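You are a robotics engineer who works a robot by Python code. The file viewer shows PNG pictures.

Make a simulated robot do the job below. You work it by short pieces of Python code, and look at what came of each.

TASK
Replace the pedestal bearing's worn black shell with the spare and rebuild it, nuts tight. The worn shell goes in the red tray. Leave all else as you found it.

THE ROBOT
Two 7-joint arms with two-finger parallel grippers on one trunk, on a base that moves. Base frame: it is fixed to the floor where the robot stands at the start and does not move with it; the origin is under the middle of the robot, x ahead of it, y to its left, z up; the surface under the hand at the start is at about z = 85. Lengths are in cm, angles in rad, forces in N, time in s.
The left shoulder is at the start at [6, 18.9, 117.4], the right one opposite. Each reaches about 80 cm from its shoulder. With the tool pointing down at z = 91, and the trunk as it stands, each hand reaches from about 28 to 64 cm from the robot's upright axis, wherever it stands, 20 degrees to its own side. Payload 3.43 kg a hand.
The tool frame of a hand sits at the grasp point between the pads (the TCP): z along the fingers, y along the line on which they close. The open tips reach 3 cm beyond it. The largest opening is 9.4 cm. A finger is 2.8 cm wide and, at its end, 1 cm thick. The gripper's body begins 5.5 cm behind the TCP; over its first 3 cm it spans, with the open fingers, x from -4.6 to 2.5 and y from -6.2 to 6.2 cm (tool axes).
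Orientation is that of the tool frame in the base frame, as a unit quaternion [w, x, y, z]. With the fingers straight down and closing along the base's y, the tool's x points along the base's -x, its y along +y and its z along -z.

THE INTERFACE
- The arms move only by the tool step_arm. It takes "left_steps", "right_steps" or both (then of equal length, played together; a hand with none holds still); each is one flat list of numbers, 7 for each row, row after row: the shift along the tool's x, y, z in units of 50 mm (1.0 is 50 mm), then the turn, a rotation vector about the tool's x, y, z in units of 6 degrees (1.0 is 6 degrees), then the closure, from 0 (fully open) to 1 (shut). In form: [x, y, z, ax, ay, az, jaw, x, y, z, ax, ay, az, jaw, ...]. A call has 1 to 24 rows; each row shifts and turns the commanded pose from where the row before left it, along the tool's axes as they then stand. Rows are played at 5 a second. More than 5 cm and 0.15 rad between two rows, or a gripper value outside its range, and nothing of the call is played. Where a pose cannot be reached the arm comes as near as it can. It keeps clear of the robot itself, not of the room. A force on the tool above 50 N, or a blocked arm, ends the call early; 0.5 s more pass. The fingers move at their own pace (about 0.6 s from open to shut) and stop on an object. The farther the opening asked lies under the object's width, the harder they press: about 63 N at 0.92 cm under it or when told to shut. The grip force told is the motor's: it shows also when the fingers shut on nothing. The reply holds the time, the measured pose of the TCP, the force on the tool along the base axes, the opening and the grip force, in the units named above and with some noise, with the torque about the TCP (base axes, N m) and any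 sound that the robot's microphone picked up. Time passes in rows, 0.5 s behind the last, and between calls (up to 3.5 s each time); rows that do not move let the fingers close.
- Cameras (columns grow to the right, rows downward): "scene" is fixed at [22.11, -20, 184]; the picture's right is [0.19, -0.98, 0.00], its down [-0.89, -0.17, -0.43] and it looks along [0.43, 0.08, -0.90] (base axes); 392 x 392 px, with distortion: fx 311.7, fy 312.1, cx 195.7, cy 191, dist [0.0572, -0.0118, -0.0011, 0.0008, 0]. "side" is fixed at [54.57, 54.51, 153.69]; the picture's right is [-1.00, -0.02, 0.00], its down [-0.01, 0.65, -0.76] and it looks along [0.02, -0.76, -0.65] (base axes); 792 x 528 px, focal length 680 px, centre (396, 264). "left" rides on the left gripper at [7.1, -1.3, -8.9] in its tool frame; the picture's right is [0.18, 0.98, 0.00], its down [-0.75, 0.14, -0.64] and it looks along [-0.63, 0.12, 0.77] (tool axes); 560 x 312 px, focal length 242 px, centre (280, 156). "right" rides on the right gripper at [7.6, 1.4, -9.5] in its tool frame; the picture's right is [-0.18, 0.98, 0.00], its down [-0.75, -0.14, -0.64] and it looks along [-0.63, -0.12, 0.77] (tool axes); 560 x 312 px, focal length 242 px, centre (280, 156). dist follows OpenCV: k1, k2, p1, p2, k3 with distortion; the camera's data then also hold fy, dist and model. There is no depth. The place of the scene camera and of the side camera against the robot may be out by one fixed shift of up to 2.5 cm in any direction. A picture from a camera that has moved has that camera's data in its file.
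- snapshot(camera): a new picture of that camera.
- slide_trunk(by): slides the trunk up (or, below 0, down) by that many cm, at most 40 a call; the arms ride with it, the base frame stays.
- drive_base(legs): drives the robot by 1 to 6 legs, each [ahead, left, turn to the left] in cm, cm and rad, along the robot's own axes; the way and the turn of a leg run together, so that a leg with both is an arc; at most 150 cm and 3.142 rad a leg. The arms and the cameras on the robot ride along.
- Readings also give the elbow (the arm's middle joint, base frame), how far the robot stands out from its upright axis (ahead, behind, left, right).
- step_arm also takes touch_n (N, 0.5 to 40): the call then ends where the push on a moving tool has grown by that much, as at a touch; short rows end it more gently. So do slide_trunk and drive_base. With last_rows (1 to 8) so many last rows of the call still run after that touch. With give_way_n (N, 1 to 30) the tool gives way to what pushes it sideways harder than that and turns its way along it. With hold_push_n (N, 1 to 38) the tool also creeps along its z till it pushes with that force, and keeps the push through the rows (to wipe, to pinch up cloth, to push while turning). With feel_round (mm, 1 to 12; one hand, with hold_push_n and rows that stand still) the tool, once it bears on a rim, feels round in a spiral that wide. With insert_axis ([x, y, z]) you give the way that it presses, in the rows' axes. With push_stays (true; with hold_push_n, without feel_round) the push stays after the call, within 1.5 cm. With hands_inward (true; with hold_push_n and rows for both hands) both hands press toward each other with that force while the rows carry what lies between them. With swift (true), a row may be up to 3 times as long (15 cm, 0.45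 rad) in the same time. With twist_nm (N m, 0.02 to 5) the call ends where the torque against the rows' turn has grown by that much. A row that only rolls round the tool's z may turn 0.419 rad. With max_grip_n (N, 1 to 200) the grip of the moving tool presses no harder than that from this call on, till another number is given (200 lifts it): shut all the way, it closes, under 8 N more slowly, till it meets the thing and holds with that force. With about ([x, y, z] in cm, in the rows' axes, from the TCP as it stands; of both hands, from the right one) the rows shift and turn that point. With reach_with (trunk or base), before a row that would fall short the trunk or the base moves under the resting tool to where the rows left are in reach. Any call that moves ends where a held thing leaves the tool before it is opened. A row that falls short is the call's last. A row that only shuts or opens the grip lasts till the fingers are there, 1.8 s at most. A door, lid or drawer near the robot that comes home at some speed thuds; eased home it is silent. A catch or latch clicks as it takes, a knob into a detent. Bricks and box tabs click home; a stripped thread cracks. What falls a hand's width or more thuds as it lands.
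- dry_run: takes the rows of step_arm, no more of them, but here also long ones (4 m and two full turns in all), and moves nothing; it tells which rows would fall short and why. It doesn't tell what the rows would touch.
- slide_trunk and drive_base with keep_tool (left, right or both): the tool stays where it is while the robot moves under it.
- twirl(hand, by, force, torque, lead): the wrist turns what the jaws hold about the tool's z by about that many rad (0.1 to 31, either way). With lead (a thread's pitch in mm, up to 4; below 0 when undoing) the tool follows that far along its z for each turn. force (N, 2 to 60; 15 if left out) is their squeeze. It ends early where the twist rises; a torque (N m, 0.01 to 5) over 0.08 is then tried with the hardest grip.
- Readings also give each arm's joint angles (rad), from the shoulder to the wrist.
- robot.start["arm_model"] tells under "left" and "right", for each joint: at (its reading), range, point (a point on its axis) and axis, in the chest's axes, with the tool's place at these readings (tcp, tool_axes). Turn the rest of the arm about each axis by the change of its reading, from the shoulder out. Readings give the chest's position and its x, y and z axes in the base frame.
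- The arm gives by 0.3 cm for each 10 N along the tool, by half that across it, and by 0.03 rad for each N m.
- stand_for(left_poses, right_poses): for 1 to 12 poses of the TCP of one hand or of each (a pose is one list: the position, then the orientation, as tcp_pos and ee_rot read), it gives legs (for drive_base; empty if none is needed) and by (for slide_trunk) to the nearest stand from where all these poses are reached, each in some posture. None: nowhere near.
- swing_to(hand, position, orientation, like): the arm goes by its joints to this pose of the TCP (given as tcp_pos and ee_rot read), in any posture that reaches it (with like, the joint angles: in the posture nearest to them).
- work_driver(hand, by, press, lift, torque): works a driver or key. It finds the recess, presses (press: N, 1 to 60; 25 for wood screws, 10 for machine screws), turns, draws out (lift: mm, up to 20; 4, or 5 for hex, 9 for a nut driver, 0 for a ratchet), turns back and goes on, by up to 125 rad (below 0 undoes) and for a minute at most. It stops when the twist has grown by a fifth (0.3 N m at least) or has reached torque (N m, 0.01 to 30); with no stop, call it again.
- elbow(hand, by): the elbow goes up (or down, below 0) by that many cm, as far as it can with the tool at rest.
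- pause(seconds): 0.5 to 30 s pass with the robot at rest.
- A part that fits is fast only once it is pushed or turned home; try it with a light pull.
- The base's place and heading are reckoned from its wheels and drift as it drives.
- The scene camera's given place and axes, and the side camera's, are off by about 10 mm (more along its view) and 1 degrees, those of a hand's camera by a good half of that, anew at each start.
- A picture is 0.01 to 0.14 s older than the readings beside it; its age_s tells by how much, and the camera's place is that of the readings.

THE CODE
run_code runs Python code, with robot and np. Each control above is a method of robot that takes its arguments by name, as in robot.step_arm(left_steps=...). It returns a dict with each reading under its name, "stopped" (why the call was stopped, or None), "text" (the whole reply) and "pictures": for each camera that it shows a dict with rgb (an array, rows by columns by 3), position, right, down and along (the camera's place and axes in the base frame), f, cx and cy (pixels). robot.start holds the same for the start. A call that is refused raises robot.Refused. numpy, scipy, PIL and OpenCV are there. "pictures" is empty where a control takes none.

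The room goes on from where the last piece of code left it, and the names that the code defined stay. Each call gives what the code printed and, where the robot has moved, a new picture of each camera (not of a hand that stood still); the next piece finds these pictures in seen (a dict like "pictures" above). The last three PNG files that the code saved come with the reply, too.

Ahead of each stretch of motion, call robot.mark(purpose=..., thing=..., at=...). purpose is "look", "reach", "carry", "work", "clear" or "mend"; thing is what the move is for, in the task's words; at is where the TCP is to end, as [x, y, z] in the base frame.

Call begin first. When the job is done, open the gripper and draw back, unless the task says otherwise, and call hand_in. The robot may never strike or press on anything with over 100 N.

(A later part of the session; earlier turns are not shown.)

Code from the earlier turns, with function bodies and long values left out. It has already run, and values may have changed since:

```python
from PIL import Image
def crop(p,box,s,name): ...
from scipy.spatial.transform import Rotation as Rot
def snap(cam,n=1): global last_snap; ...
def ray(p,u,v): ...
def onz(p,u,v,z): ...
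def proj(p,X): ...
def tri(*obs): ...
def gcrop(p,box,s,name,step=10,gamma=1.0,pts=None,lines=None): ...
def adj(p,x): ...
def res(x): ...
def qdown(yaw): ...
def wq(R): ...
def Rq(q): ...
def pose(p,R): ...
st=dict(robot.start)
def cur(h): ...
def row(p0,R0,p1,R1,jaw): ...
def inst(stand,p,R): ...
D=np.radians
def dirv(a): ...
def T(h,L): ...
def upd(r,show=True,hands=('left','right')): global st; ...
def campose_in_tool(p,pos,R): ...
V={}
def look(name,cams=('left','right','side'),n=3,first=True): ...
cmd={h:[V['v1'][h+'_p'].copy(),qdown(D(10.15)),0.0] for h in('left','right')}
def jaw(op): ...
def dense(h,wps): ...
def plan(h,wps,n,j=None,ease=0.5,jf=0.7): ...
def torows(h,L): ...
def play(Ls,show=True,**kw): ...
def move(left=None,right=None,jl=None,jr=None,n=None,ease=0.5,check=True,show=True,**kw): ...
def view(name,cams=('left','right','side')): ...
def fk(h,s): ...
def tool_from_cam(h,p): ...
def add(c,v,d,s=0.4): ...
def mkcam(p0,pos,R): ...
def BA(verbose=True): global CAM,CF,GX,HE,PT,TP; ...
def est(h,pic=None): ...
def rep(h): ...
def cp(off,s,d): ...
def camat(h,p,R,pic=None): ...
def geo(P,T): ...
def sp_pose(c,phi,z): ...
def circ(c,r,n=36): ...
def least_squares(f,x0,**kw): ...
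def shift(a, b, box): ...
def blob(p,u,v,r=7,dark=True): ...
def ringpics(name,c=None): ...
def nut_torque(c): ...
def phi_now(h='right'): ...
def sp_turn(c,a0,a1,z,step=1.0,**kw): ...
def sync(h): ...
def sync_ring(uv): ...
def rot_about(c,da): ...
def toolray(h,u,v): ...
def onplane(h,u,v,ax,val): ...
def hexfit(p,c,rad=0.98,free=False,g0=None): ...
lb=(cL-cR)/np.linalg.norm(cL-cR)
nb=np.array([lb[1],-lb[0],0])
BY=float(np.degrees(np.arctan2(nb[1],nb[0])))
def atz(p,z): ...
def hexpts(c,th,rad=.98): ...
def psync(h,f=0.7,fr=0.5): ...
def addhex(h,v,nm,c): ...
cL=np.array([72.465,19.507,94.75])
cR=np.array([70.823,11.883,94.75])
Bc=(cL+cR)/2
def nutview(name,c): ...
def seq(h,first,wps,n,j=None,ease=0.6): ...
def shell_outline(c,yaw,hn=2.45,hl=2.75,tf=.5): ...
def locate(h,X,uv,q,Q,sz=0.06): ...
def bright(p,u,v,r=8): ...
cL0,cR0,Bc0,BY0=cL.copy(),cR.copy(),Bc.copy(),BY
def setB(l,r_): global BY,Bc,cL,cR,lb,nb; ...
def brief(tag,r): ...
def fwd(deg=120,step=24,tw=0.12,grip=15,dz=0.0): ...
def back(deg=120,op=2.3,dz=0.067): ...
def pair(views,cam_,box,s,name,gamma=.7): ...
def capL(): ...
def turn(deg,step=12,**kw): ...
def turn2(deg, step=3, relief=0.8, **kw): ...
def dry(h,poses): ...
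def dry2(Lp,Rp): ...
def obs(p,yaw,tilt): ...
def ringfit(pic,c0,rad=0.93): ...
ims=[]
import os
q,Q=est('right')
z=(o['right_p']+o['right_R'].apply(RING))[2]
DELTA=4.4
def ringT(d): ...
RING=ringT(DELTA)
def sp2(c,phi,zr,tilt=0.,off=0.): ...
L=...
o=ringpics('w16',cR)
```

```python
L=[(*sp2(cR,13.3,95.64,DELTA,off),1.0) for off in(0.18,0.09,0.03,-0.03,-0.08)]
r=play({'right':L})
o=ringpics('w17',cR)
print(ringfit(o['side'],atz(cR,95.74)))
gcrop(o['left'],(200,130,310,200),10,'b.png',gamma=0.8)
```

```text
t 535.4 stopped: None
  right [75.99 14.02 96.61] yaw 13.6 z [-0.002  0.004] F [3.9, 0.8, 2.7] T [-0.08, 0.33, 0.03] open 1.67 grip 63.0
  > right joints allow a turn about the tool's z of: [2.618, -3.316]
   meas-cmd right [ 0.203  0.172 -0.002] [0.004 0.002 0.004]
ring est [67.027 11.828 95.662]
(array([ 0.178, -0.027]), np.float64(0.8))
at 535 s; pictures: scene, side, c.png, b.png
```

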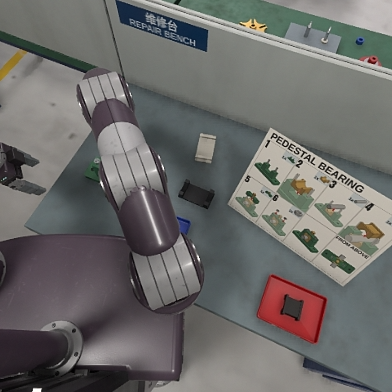

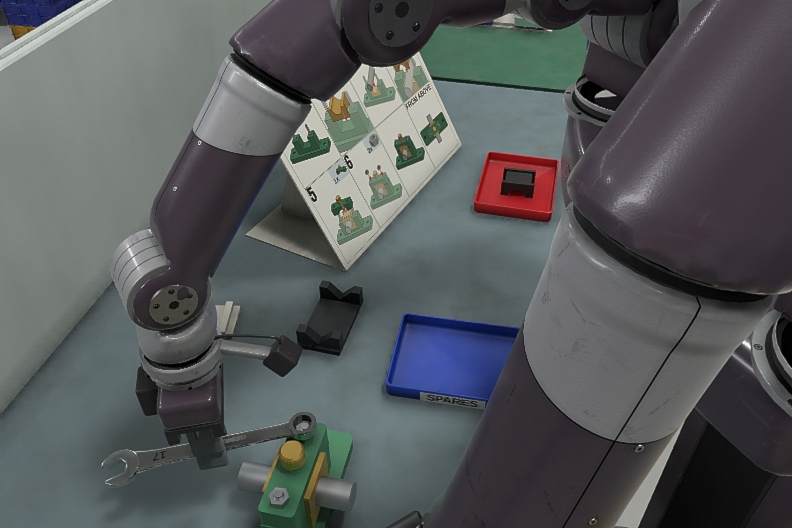

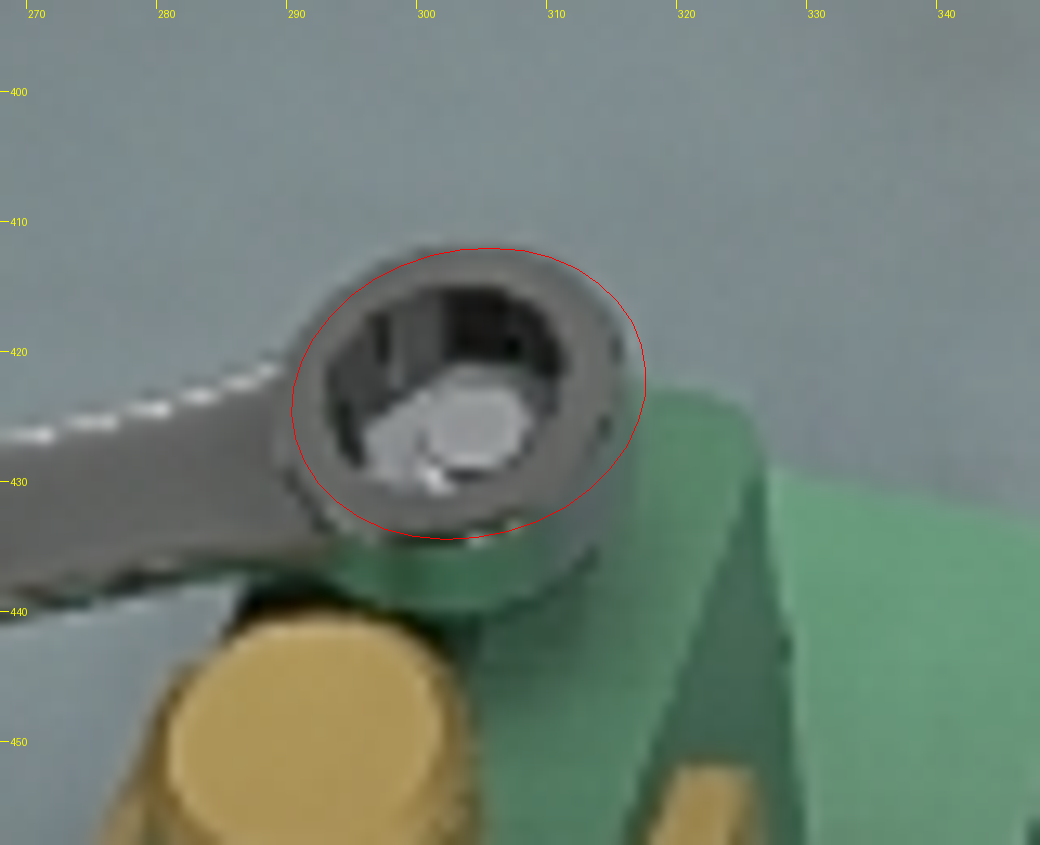

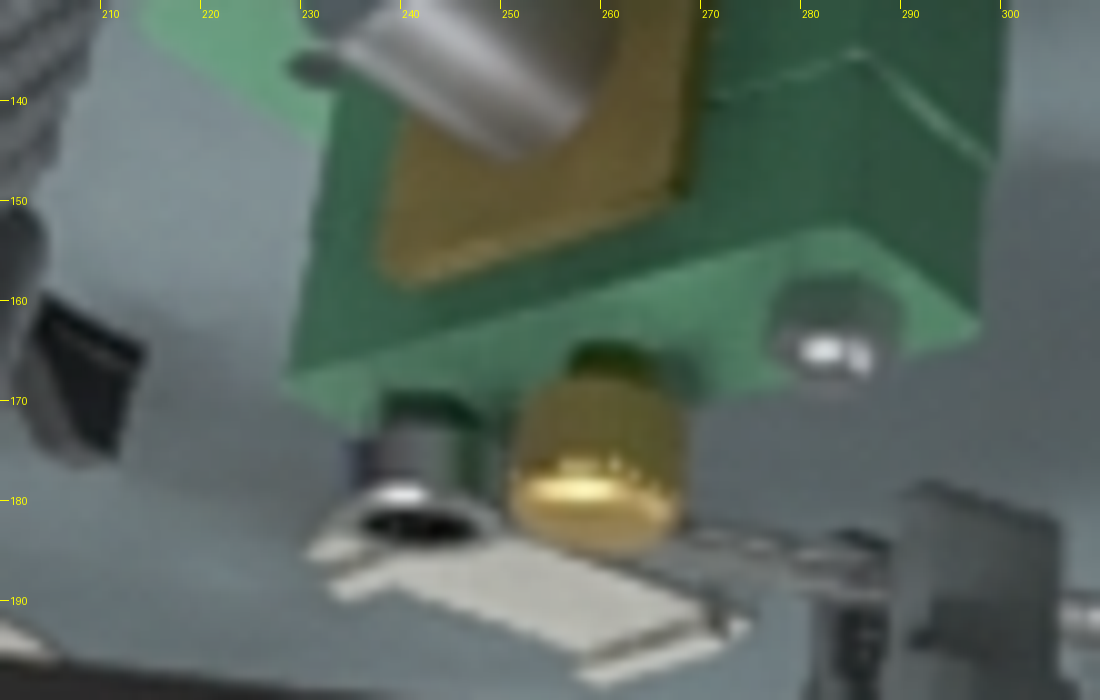

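```python
L=[(*sp2(cR,a,95.64,DELTA,-0.08),1.0) for a in(10,6,2,-2,-6,-10,-13,-15,-16.5,-17.5)]
r=play({'right':L},touch_n=10)
o=ringpics('w18',cR)
print(ringfit(o['side'],atz(cR,95.7)),nut_torque(cR))
gcrop(o['left'],(200,130,310,200),10,'b.png',gamma=0.8)
```

```text
t 538.0 stopped: None
  right [75.67  9.07 96.54] yaw -17.1 z [-0.002  0.01 ] F [0.0, 0.7, 1.6] T [0.08, 0.21, -0.04] open 1.67 grip 63.4
  > right joints allow a turn about the tool's z of: [2.094, -3.665]
   meas-cmd right [ 0.05   0.053 -0.072] [0.01  0.002 0.006]
ring est [66.899 11.796 95.588]
(array([ 0.024, -0.093]), np.float64(0.83)) 0.02114499999999999
at 538 s; pictures: scene, right, side, c.png, b.png
```

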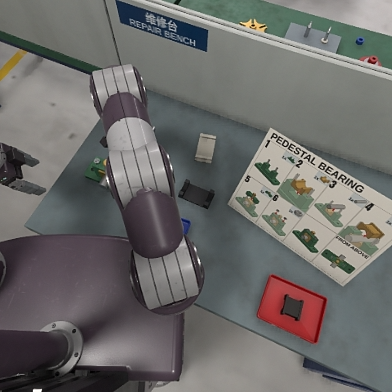

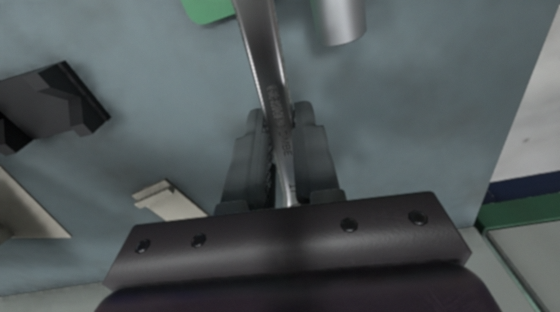

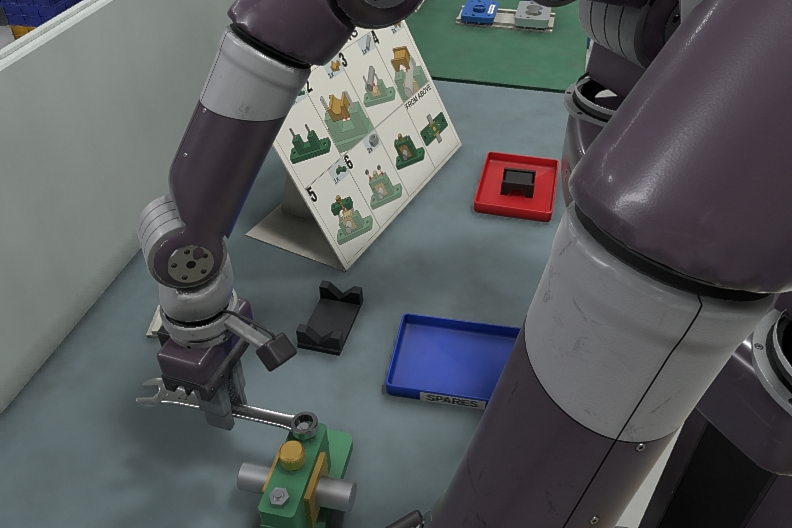

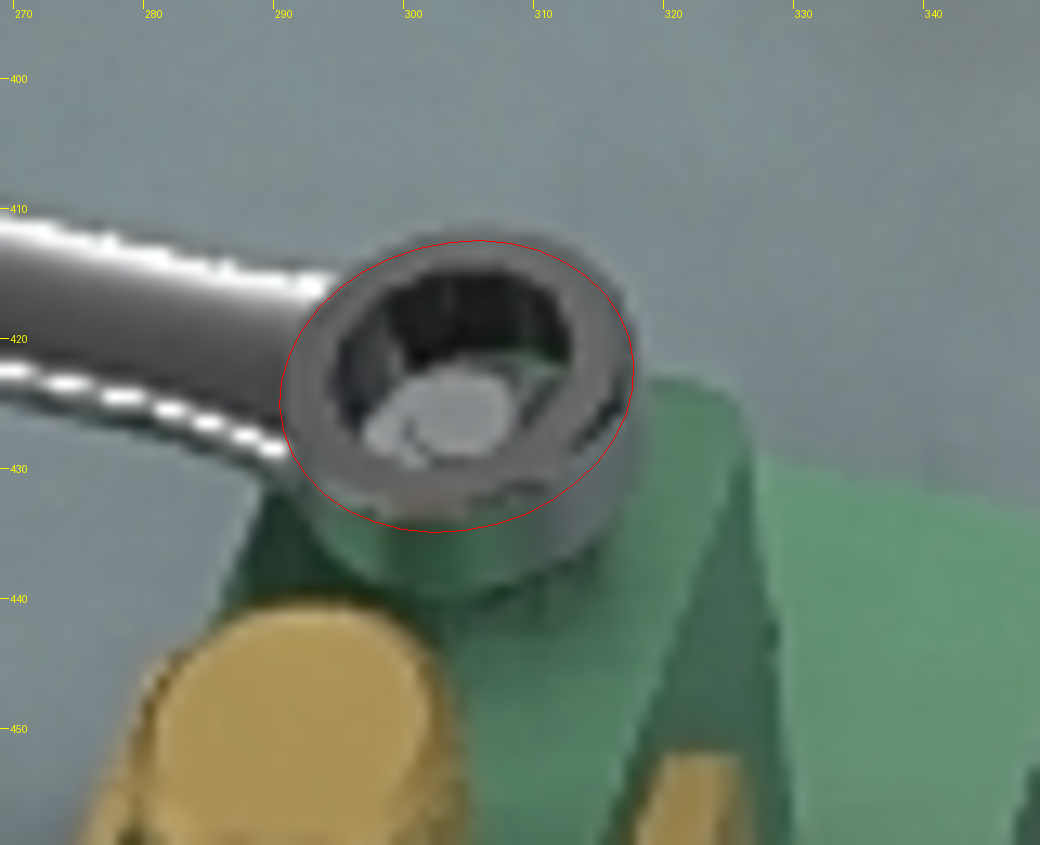

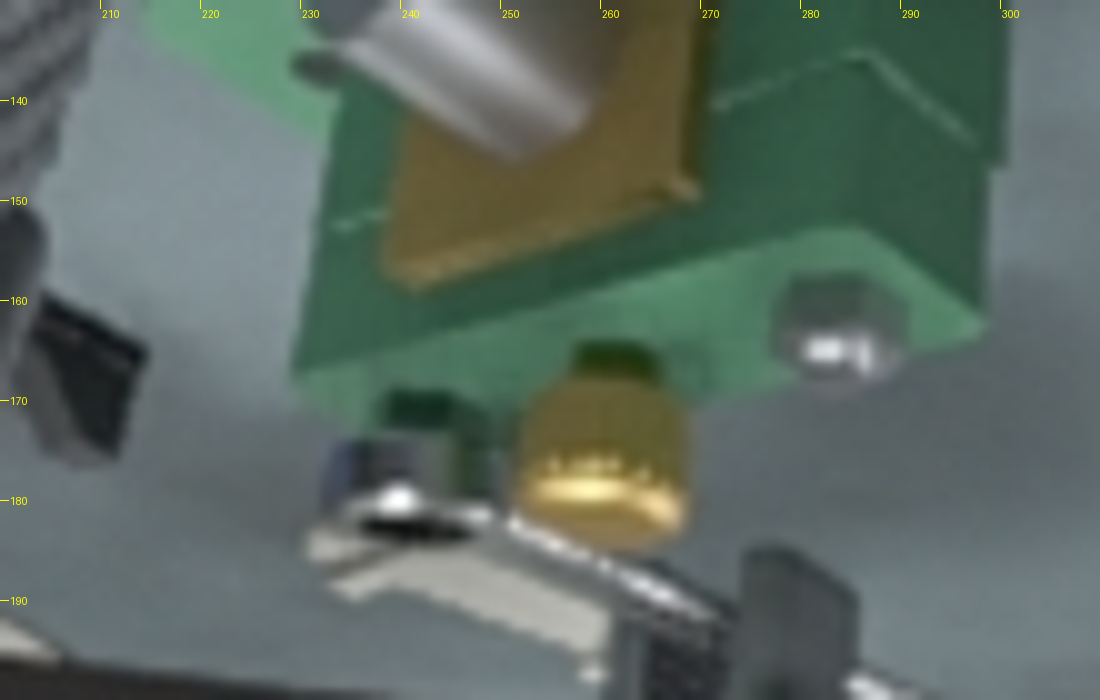

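```python
DELTA=5.6;RING=ringT(DELTA)
q,Q=est('right');cmd['right'][1]=Q;cmd['right'][0]=atz(cR+[0.0,0.04,0],95.82-0.12)-Q.apply(RING)
L=[(*sp2(cR,-16.7,zz,DELTA,off),1.0) for zz,off in((95.72,0.12),(95.66,0.28),(95.56,0.28),(95.55,0.2),(95.55,0.13),(95.55,0.07),(95.55,0.02))]
r=play({'right':L})
o=ringpics('w19',cR)
print(ringfit(o['side'],atz(cR,95.7)),nut_torque(cR))
gcrop(o['left'],(200,130,310,200),10,'b.png',gamma=0.8)
```

```text
t 539.5 stopped: None
  right [75.84  9.   96.41] yaw -16.7 z [-0.001 -0.004] F [1.9, 1.2, 1.5] T [0.11, 0.28, -0.06] open 1.67 grip 62.9
  > right joints allow a turn about the tool's z of: [2.094, -3.665]
   meas-cmd right [ 0.111 -0.118  0.08 ] [-0.004  0.001  0.   ]
ring est [67.073 11.68  95.64 ]
(array([ 0.189, -0.138]), np.float64(0.74)) 0.09882500000000002
at 540 s; pictures: scene, side, c.png, b.png
```

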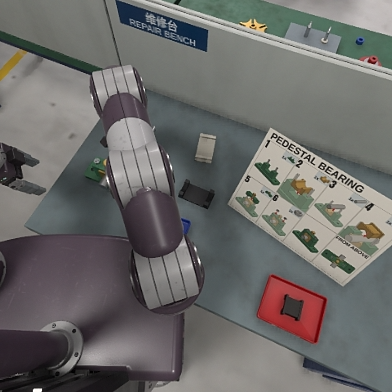

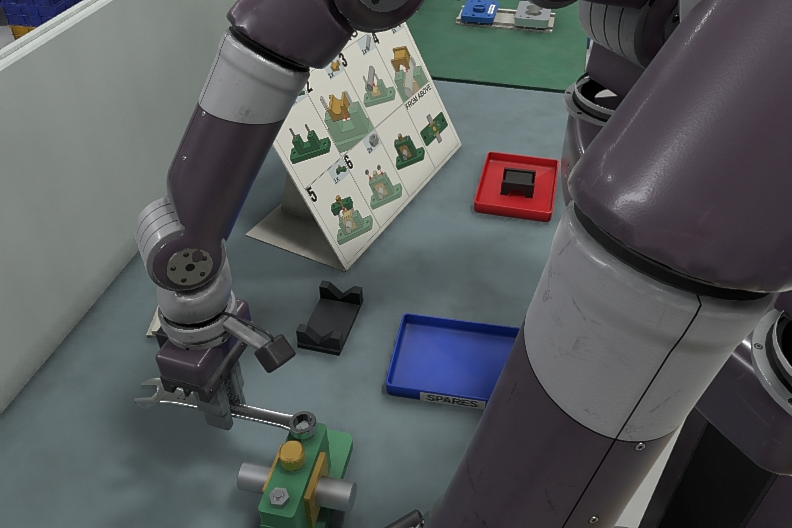

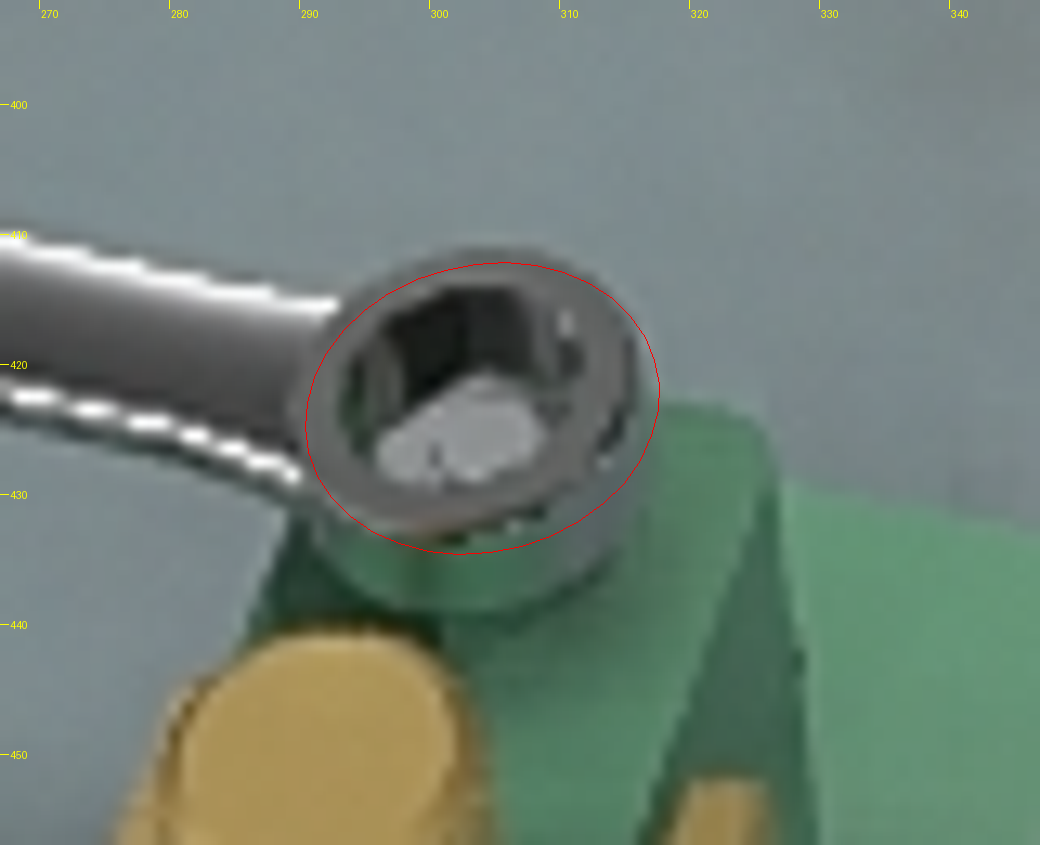

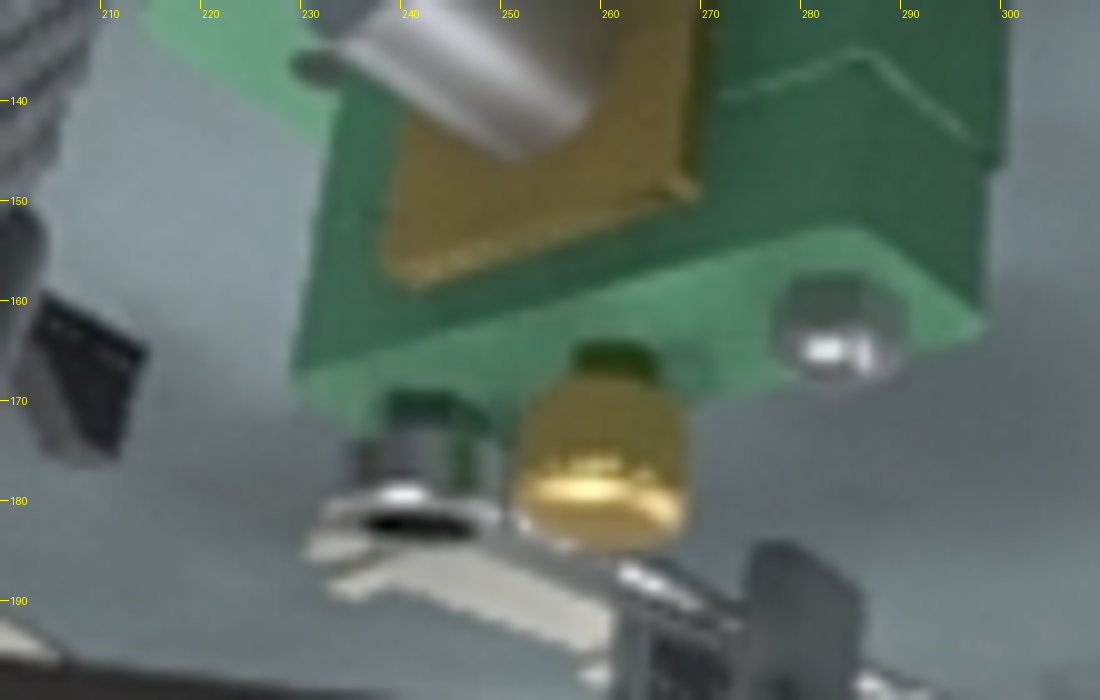

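```python
L=[(*sp2(cR+[0,dy,0],-16.7,95.55,DELTA,off),1.0) for dy,off in((0.01,-0.03),(0.02,-0.07),(0.03,-0.10),(0.03,-0.13))]
r=play({'right':L})
o=ringpics('w20',cR)
print(ringfit(o['side'],atz(cR,95.7)),nut_torque(cR))
gcrop(o['left'],(200,130,310,200),10,'b.png',gamma=0.8)
```

```text
t 540.4 stopped: None
  right [75.72  9.1  96.34] yaw -16.7 z [ 0.009 -0.009] F [4.1, -1.7, -1.3] T [0.01, 0.05, 0.01] open 1.67 grip 63.0
  > right joints allow a turn about the tool's z of: [2.094, -3.665]
   meas-cmd right [ 0.135 -0.091  0.01 ] [-0.009 -0.009  0.   ]
ring est [67.028 11.72  95.512]
(array([0.047, 0.003]), np.float64(0.66)) -0.03130999999999997
at 540 s; pictures: scene, side, c.png, b.png
```

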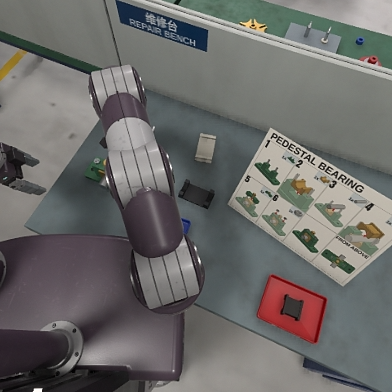

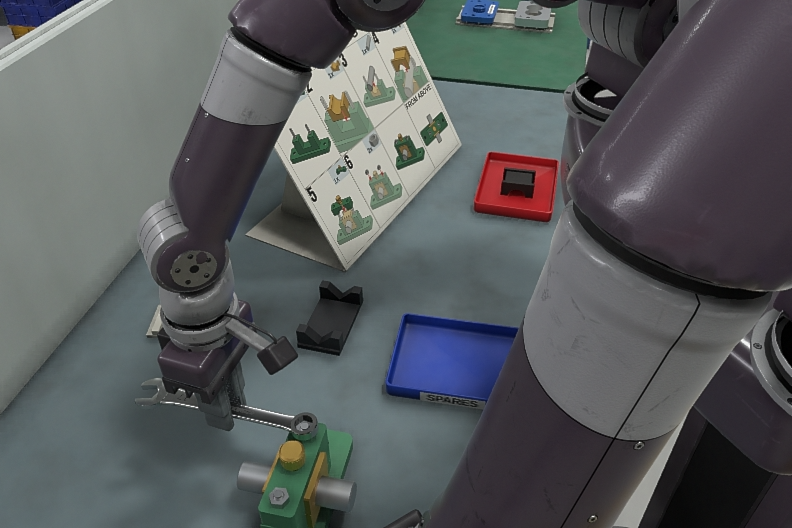

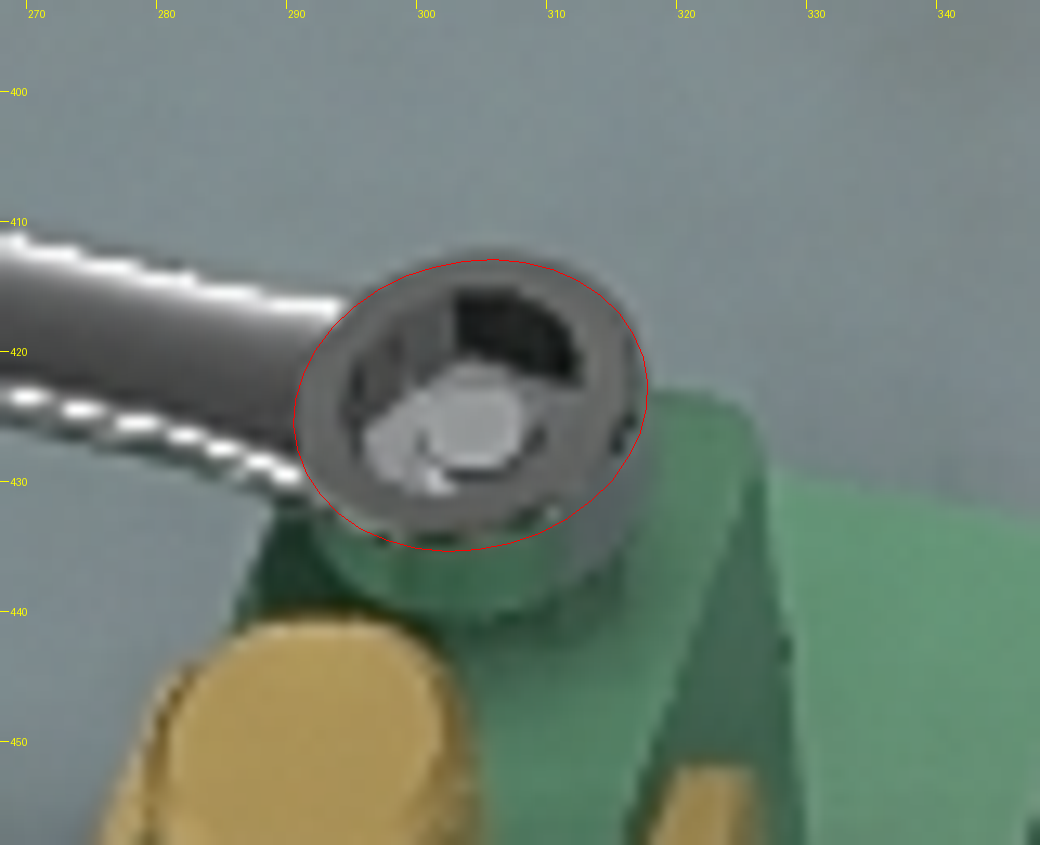

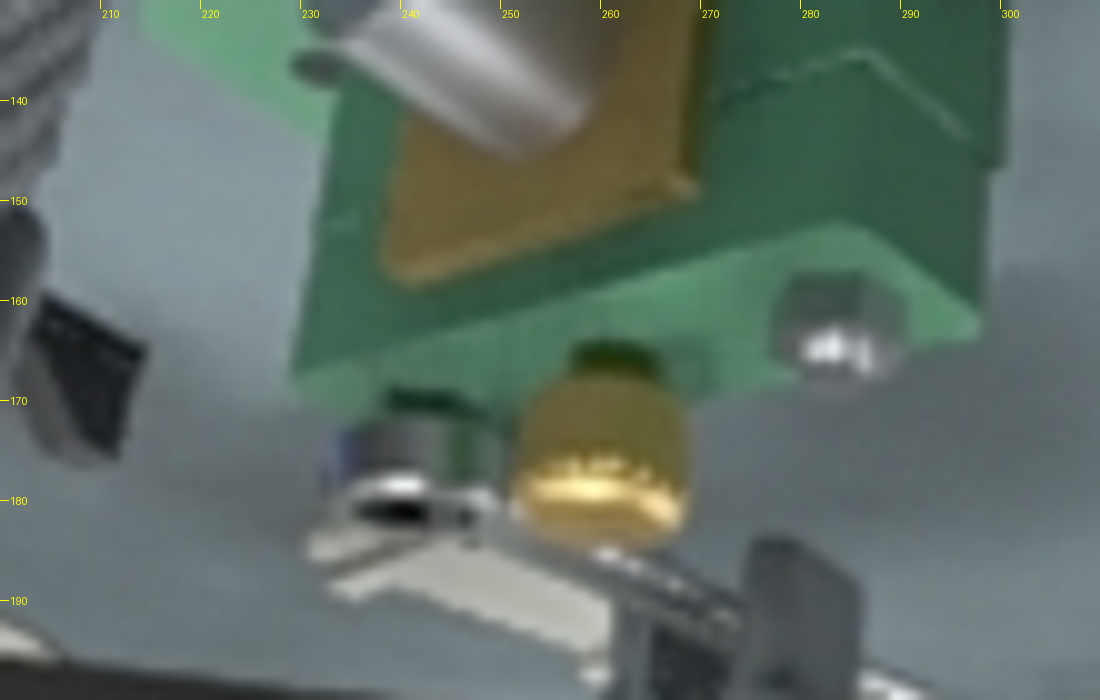

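```python
q,Q=est('right');cmd['right'][1]=Q;cmd['right'][0]=atz(cR,95.53)+(0.085-0.08)*dirv(-16.7)-Q.apply(RING)
L=[(*sp2(cR,-16.7,zz,t,0.085*t/DELTA*(zz-94.75)/0.8),1.0) for zz,t in((95.5,4.2),(95.45,2.6),(95.38,1.2),(95.28,0.3),(95.16,0),(95.06,0))]
r=play({'right':L},touch_n=8)
o=ringpics('w21',cR)
print(ringfit(o['side'],atz(cR,95.06)),nut_torque(cR))
gcrop(o['left'],(200,130,310,200),10,'b.png',gamma=0.8)
```

```text
t 541.9 stopped: None
  right [75.6   9.12 96.63] yaw -16.5 z [ 0.085 -0.024] F [3.5, -2.4, 0.0] T [0.0, 0.01, 0.07] open 1.67 grip 62.8
  > right joints allow a turn about the tool's z of: [1.92, -3.84]
   meas-cmd right [ 0.005 -0.038 -0.1  ] [0.003 0.008 0.004]
ring est [66.935 11.716 95.03 ]
(array([ 0.056, -0.217]), np.float64(0.59)) -0.046434999999999796
at 542 s; pictures: scene, right, side, c.png, b.png
```

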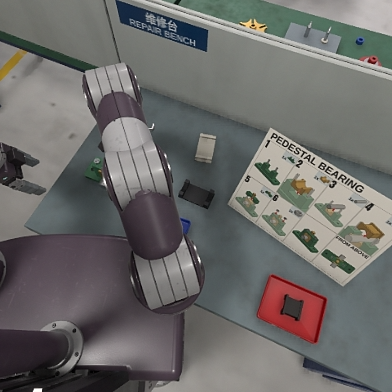

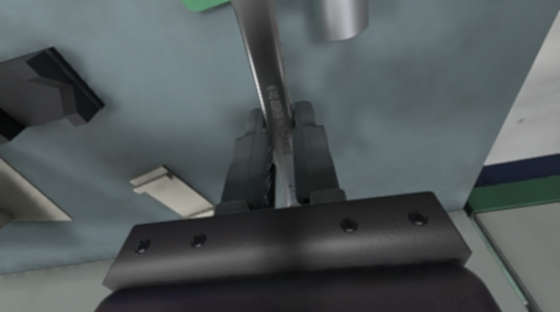

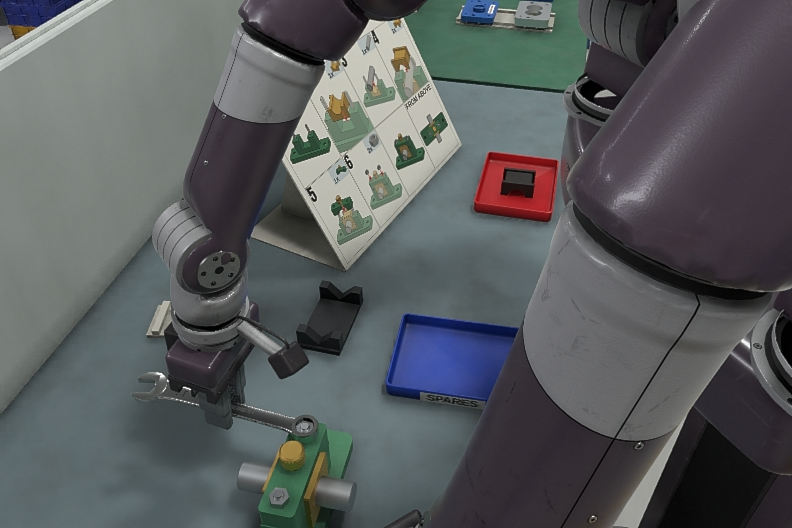

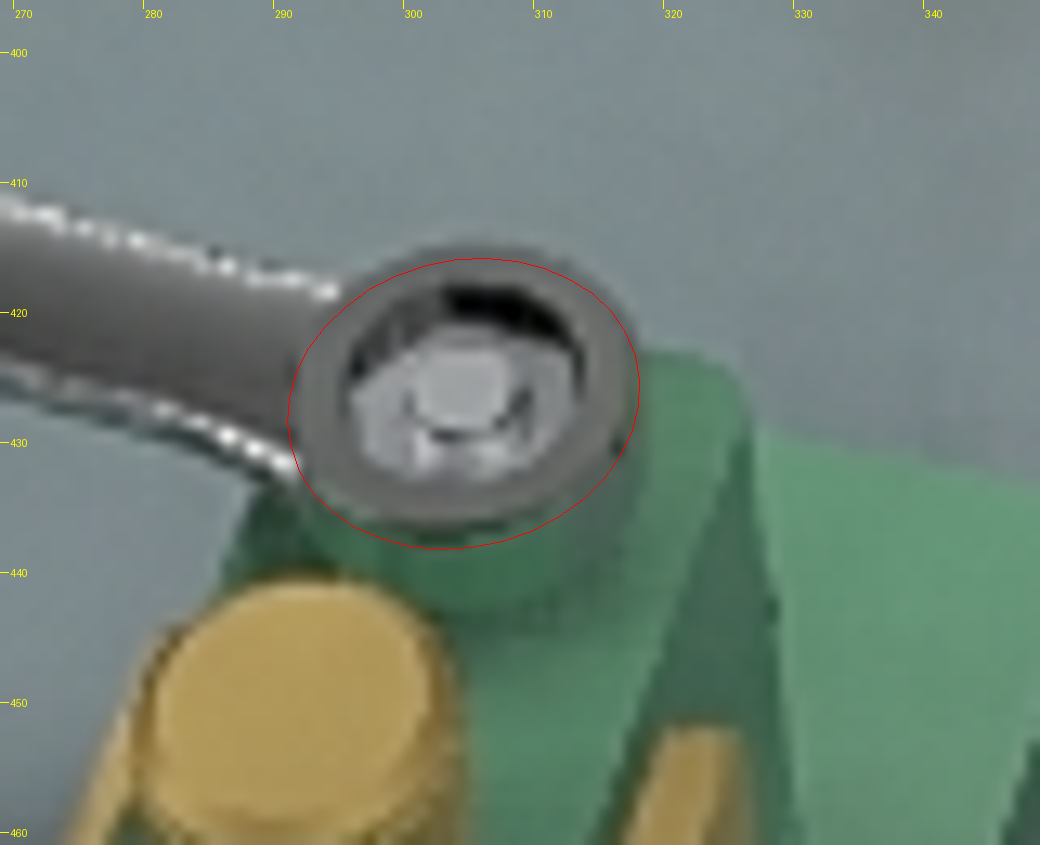

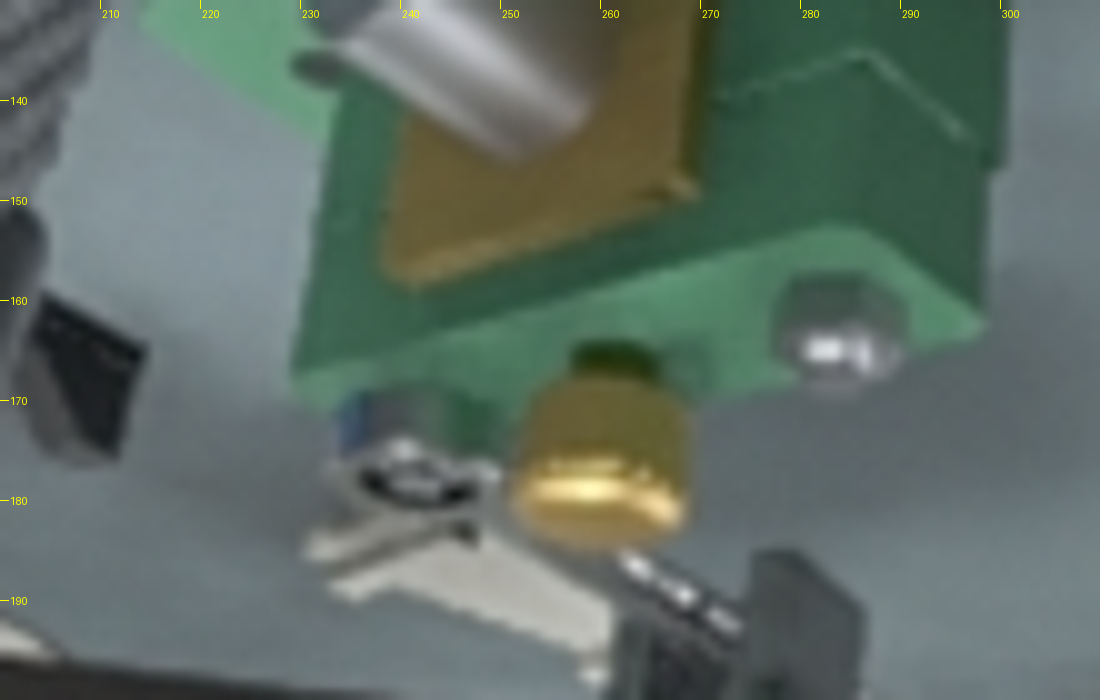

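```python
robot.mark(purpose='work',thing='right nut',at=[float(x) for x in sp2(cR,-110,95.05)[0]])
PHI=-16.7;OFFT=np.zeros(2);ZR=95.0   # OFFT: relief along the handle and across it
def sweep(c,da,step=2.0,relief=0.8,extra=(0,0),**kw):
    global PHI,OFFT
    F=np.array(st['right_force']);new=OFFT+relief*np.array([F@dirv(PHI)*.017,F@dirv(PHI+90)*.04])+np.array(extra)
    n=int(np.ceil(abs(da)/step-1e-6));L=[]
    for i in range(1,n+1):
        a=PHI+da*i/n;o_=OFFT+(new-OFFT)*min(1,i/min(n,3));L.append((*sp2(c+o_[0]*dirv(a)+o_[1]*dirv(a+90),a,ZR),1.0))
    r=play({'right':L},show=False,**kw);PHI+=da;OFFT=new
    F=np.array(st['right_force'])
    print('cmd phi %.1f meas %.1f torque %.2f F(along,across,z) %.1f %.1f %.1f'%(PHI,(phi_now()+180)%360-180,nut_torque(c),F@dirv(PHI),F@dirv(PHI+90),F[2]),'T',st['right_wrist_torque'],'open',st['right_opening'],r['stopped'],[l for l in r['text'].split('\n') if not l.startswith(('time','left','right','trunk','robot','stands','chest','stopped'))])
    return r
def bshift(ref='w9'):
    s=snap('side');return shift(V[ref]['side'],s,(335,475,360,515)).round(2),shift(V[ref]['side'],s,(258,506,298,520)).round(2),shift(V[ref]['side'],s,(333,425,358,455)).round(2)
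r=sweep(cR,-20,extra=(0,0.1),touch_n=12);print(bshift())
o=ringpics('w22',cR)
gcrop(o['left'],(200,130,310,200),10,'b.png',gamma=0.8)
```

```text
cmd phi -36.7 meas -35.2 torque 0.95 F(along,across,z) -3.3 1.7 -1.7 T [0.27, 0.07, 0.8] open 1.67 None []
(array([0.5 , 1.56, 0.97]), array([ 0.5 , -0.69,  0.98]), array([1.02, 6.08, 0.89]))
ring est [66.789 11.685 94.991]
at 544 s; pictures: scene, right, side, c.png, b.png
```

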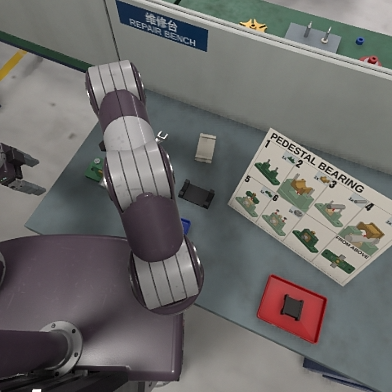

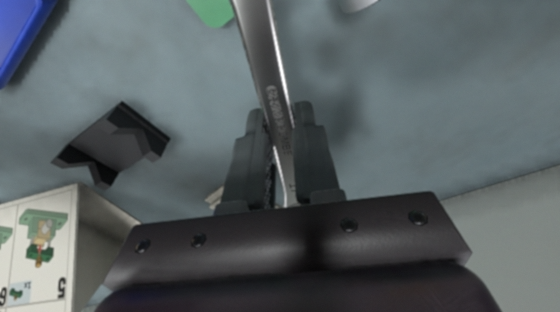

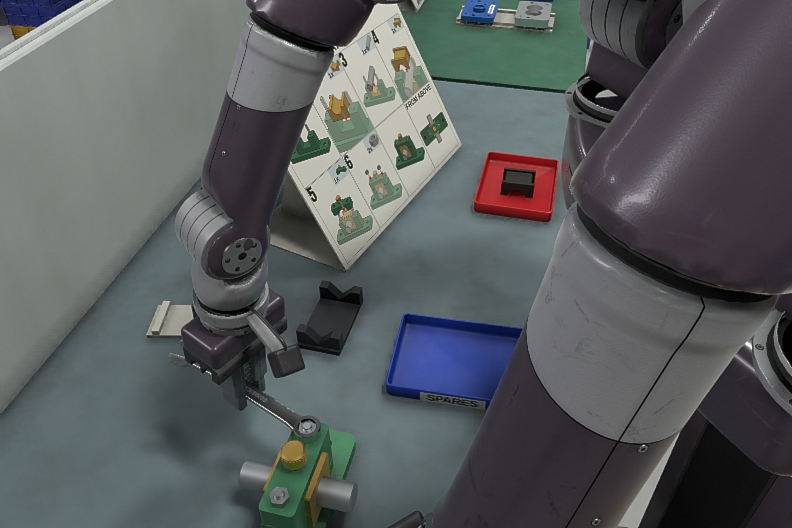

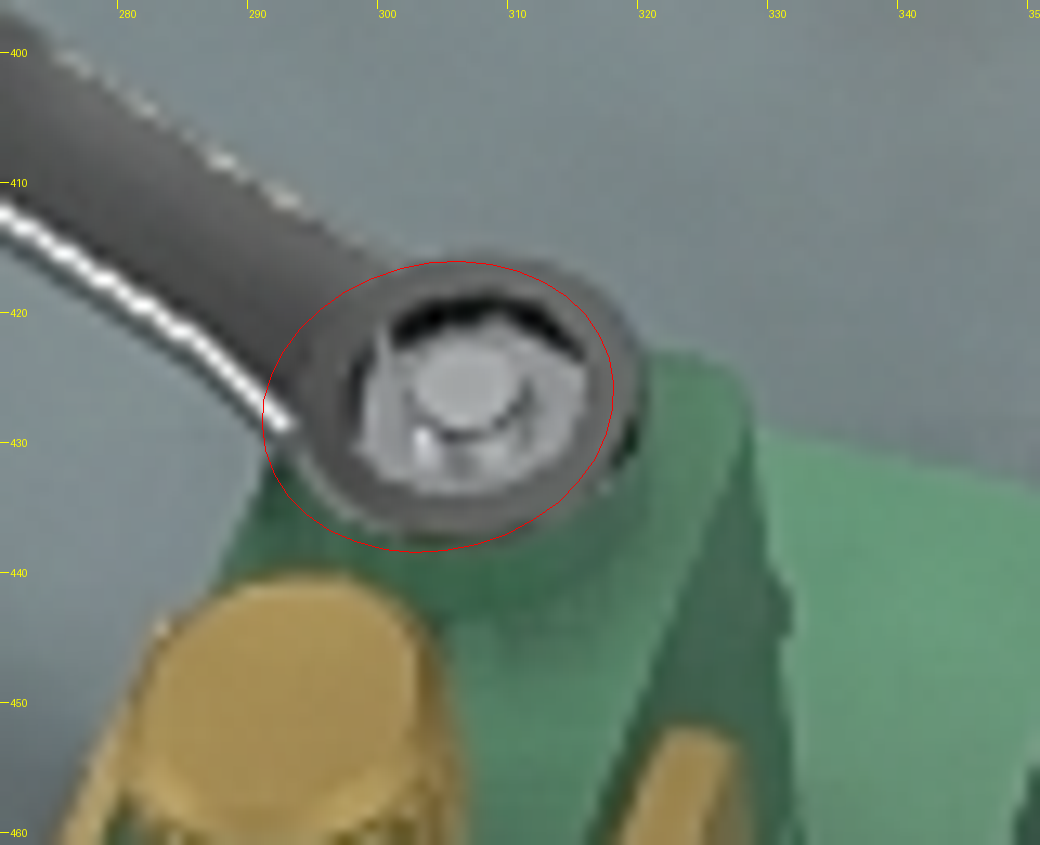

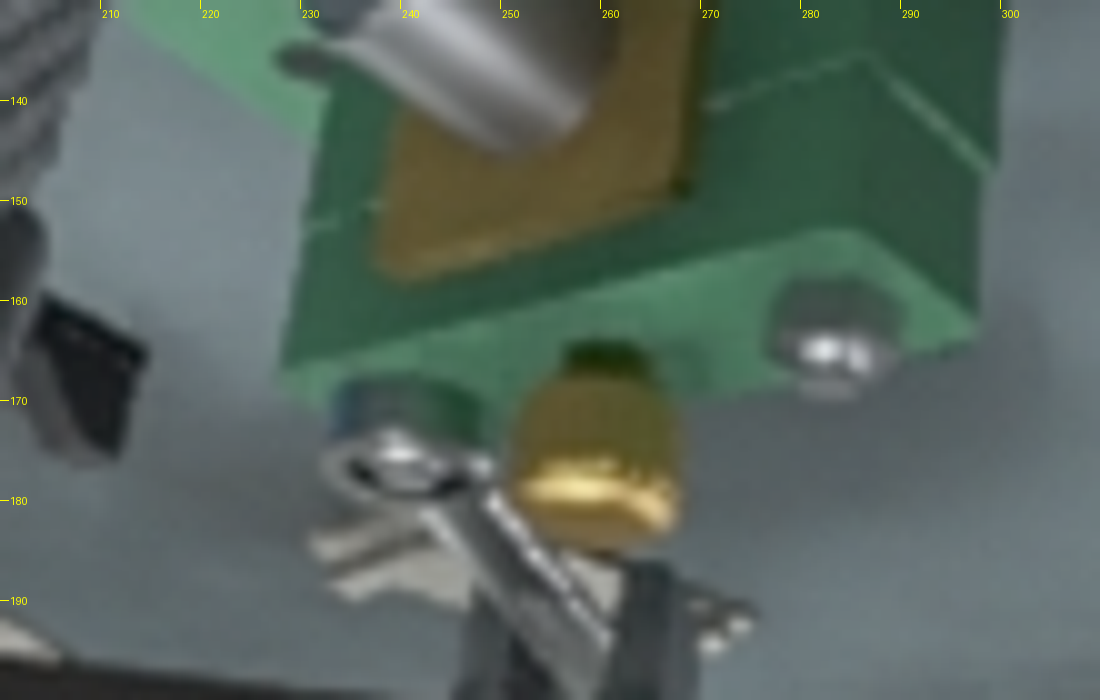

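```python
sc=dict(CF['side'],rgb=V['w22']['side']['rgb']);fl=hexfit(sc,cL,free=True);print(fl)
d=shift(V['w21']['side'],V['w22']['side'],(298,420,311,433));print('stud R shift px',d)
cR_sp=cR.copy()
u,v=proj(CF['side'],cR)[0];setB(fl[1],onz(CF['side'],u+d[0],v+d[1],94.75))
def holdpose(B,by,side=1,l=9.9,z=88.5,back=0.):
    n_=dirv(by);l_=dirv(by+90);R=Rot.from_rotvec(-side*n_*D(18))*qdown(D(by-side*90));return atz(B+side*l*l_,z)-back*R.apply([0,0,1]),R
HOLD=holdpose(Bc,BY);pre=holdpose(Bc,BY,back=2.5)
psync('left',0.8,0.8)
robot.mark(purpose='reach',thing="pedestal bearing's base, to hold it",at=[float(x) for x in HOLD[0]])
mid=holdpose(Bc,BY,back=7)
r=move(left=[(mid[0]+[-2.0,0.8,0],Rot.from_euler('z',D(8))*mid[1]),pre],n=12,ease=0.7)
o=view('w23');q,Q=rep('left');cam=camat('left',q,Q,o['left'])
def plate(B,by,z=86.5):
    n_=dirv(by);l_=dirv(by+90);return np.array([atz(B+a*l_+b*n_,z) for a,b in((-10.2,-3),(10.2,-3),(10.2,3),(-10.2,3),(-10.2,-3))])
gcrop(o['left'],(140,40,420,220),5,'a.png',gamma=0.8,lines=[proj(cam,plate(Bc,BY)),proj(cam,circ(atz(Bc+8*lb,86.5),0.6))])
```

```text
(np.float64(-4.8), array([68.342, 19.327, 94.75 ]), np.float64(32.7))
stud R shift px [ 2.695 -0.083  0.924]
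bearing [67.503 15.519 94.75 ] -12.416663489425337 7.798266965039045
t 547.8 stopped: None
  left [69.99 25.83 90.88] yaw -102.6 z [-0.065 -0.3  ] F [0.3, 0.5, -0.3] T [-0.02, -0.01, 0.0] open 8.79 grip 0.1
  > left joints allow a turn about the tool's z of: [0.698, -5.411]
   meas-cmd left [ 0.192 -0.112  0.002] [ 0.001 -0.002 -0.002]
  est left [69.968 25.777 90.87 ] est-cmd [ 0.17  -0.165 -0.007] [ 0.001 -0.001 -0.002]
at 548 s; pictures: scene, left, side, a.png
```

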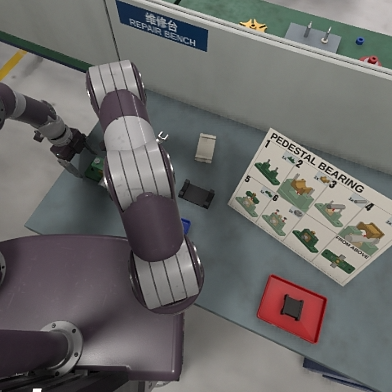

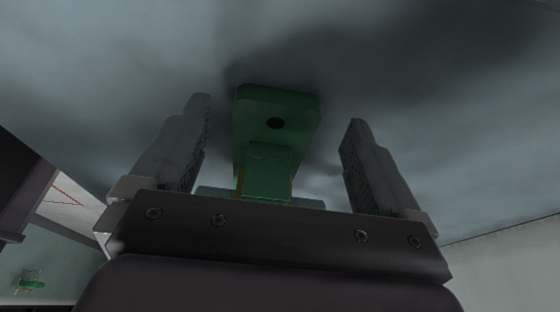

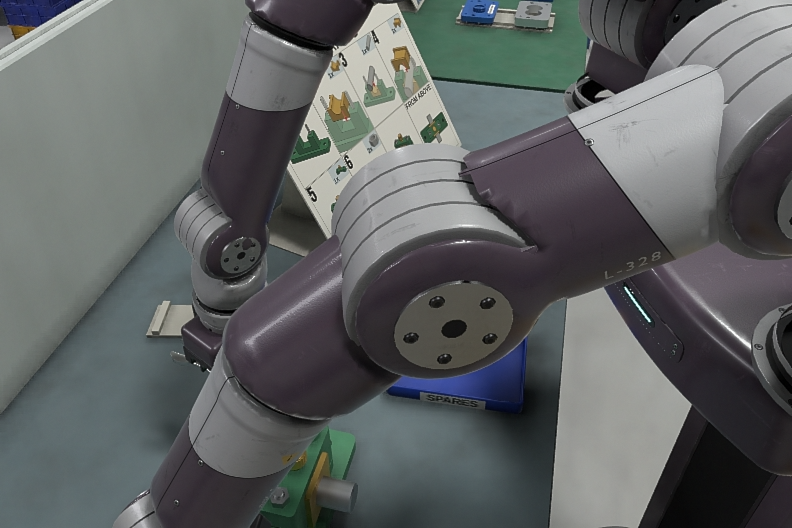

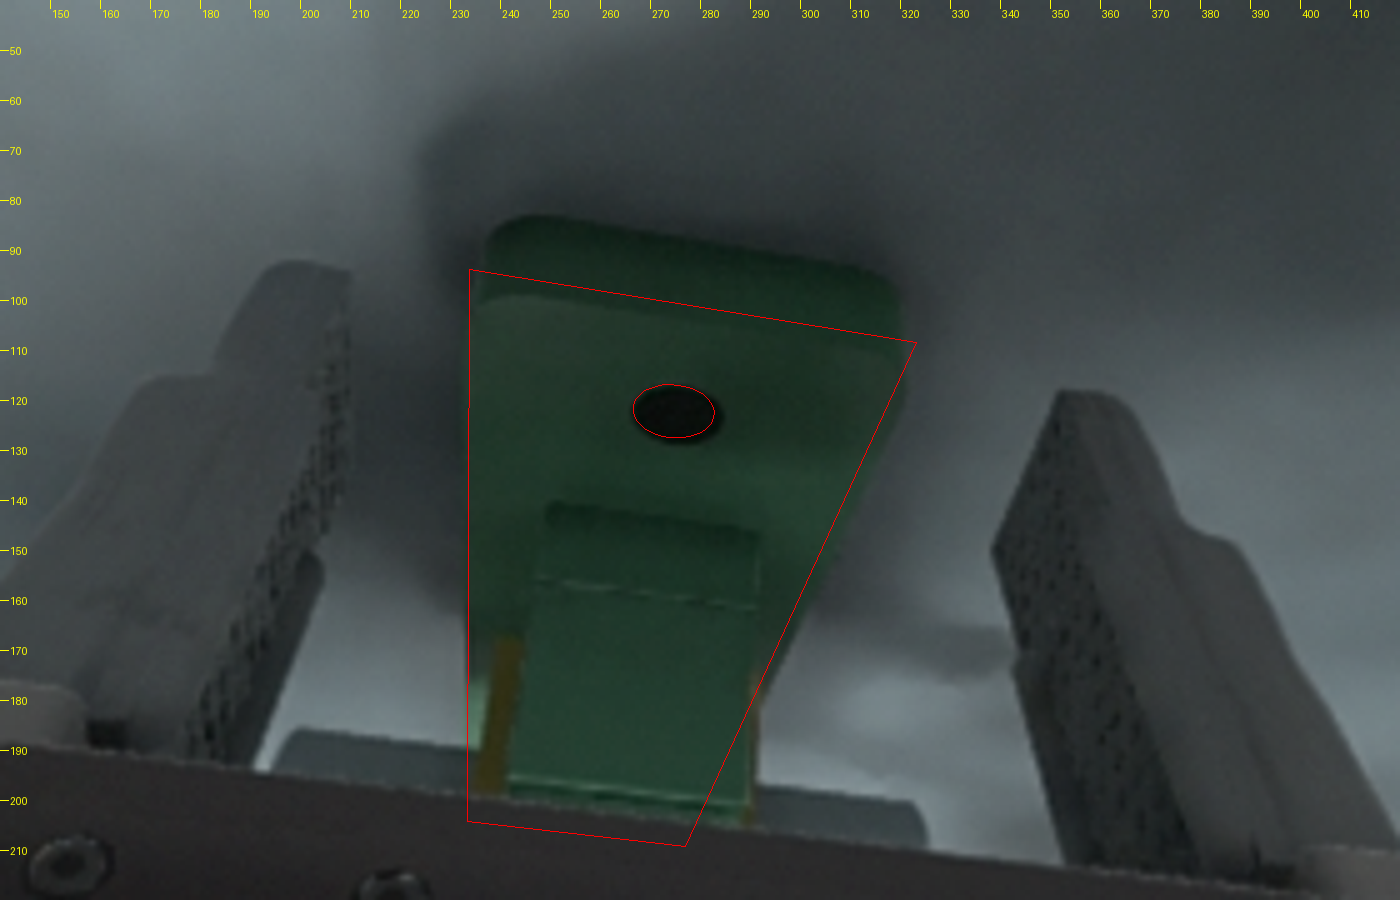

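```python
psync('left',0.7,0.7)
HOLD=holdpose(Bc+0.03*nb,BY,l=9.7,z=88.5)
r=move(left=[HOLD],n=5,jl=jaw(7.4),touch_n=8)
if not r['stopped']:
    r=play({'left':[(*HOLD,1.0)]},max_grip_n=200)
print(st['right_force'],st['right_wrist_torque'],nut_torque(cR))
o=view('w24');q,Q=rep('left');cam=camat('left',q,Q,o['left'])
gcrop(o['left'],(140,40,420,220),5,'a.png',gamma=0.8)
```

```text
t 549.6 stopped: None
  left [69.61 25.03 88.62] yaw -102.6 z [-0.072 -0.305] F [0.6, 0.6, -0.1] T [0.0, -0.04, 0.02] open 7.29 grip 0.1
  > left joints allow a turn about the tool's z of: [0.698, -5.411]
   meas-cmd left [-0.008  0.044  0.12 ] [-0.004  0.004 -0.005]
t 550.6 stopped: None
  left [69.6  25.02 88.62] yaw -102.6 z [-0.072 -0.305] F [-1.7, -0.9, -0.1] T [-0.37, -0.79, 0.05] open 6.38 grip 63.2
  > left joints allow a turn about the tool's z of: [0.698, -5.411]
   meas-cmd left [-0.018  0.034  0.12 ] [-0.004  0.004 -0.005]
[-2.2, 2.3, -1.2] [-0.17, -0.13, 0.4] 0.45574600350863403
  est left [69.649 25.067 88.573] est-cmd [0.031 0.081 0.073] [-0.004  0.004 -0.004]
at 551 s; pictures: scene, left, side, a.png
```

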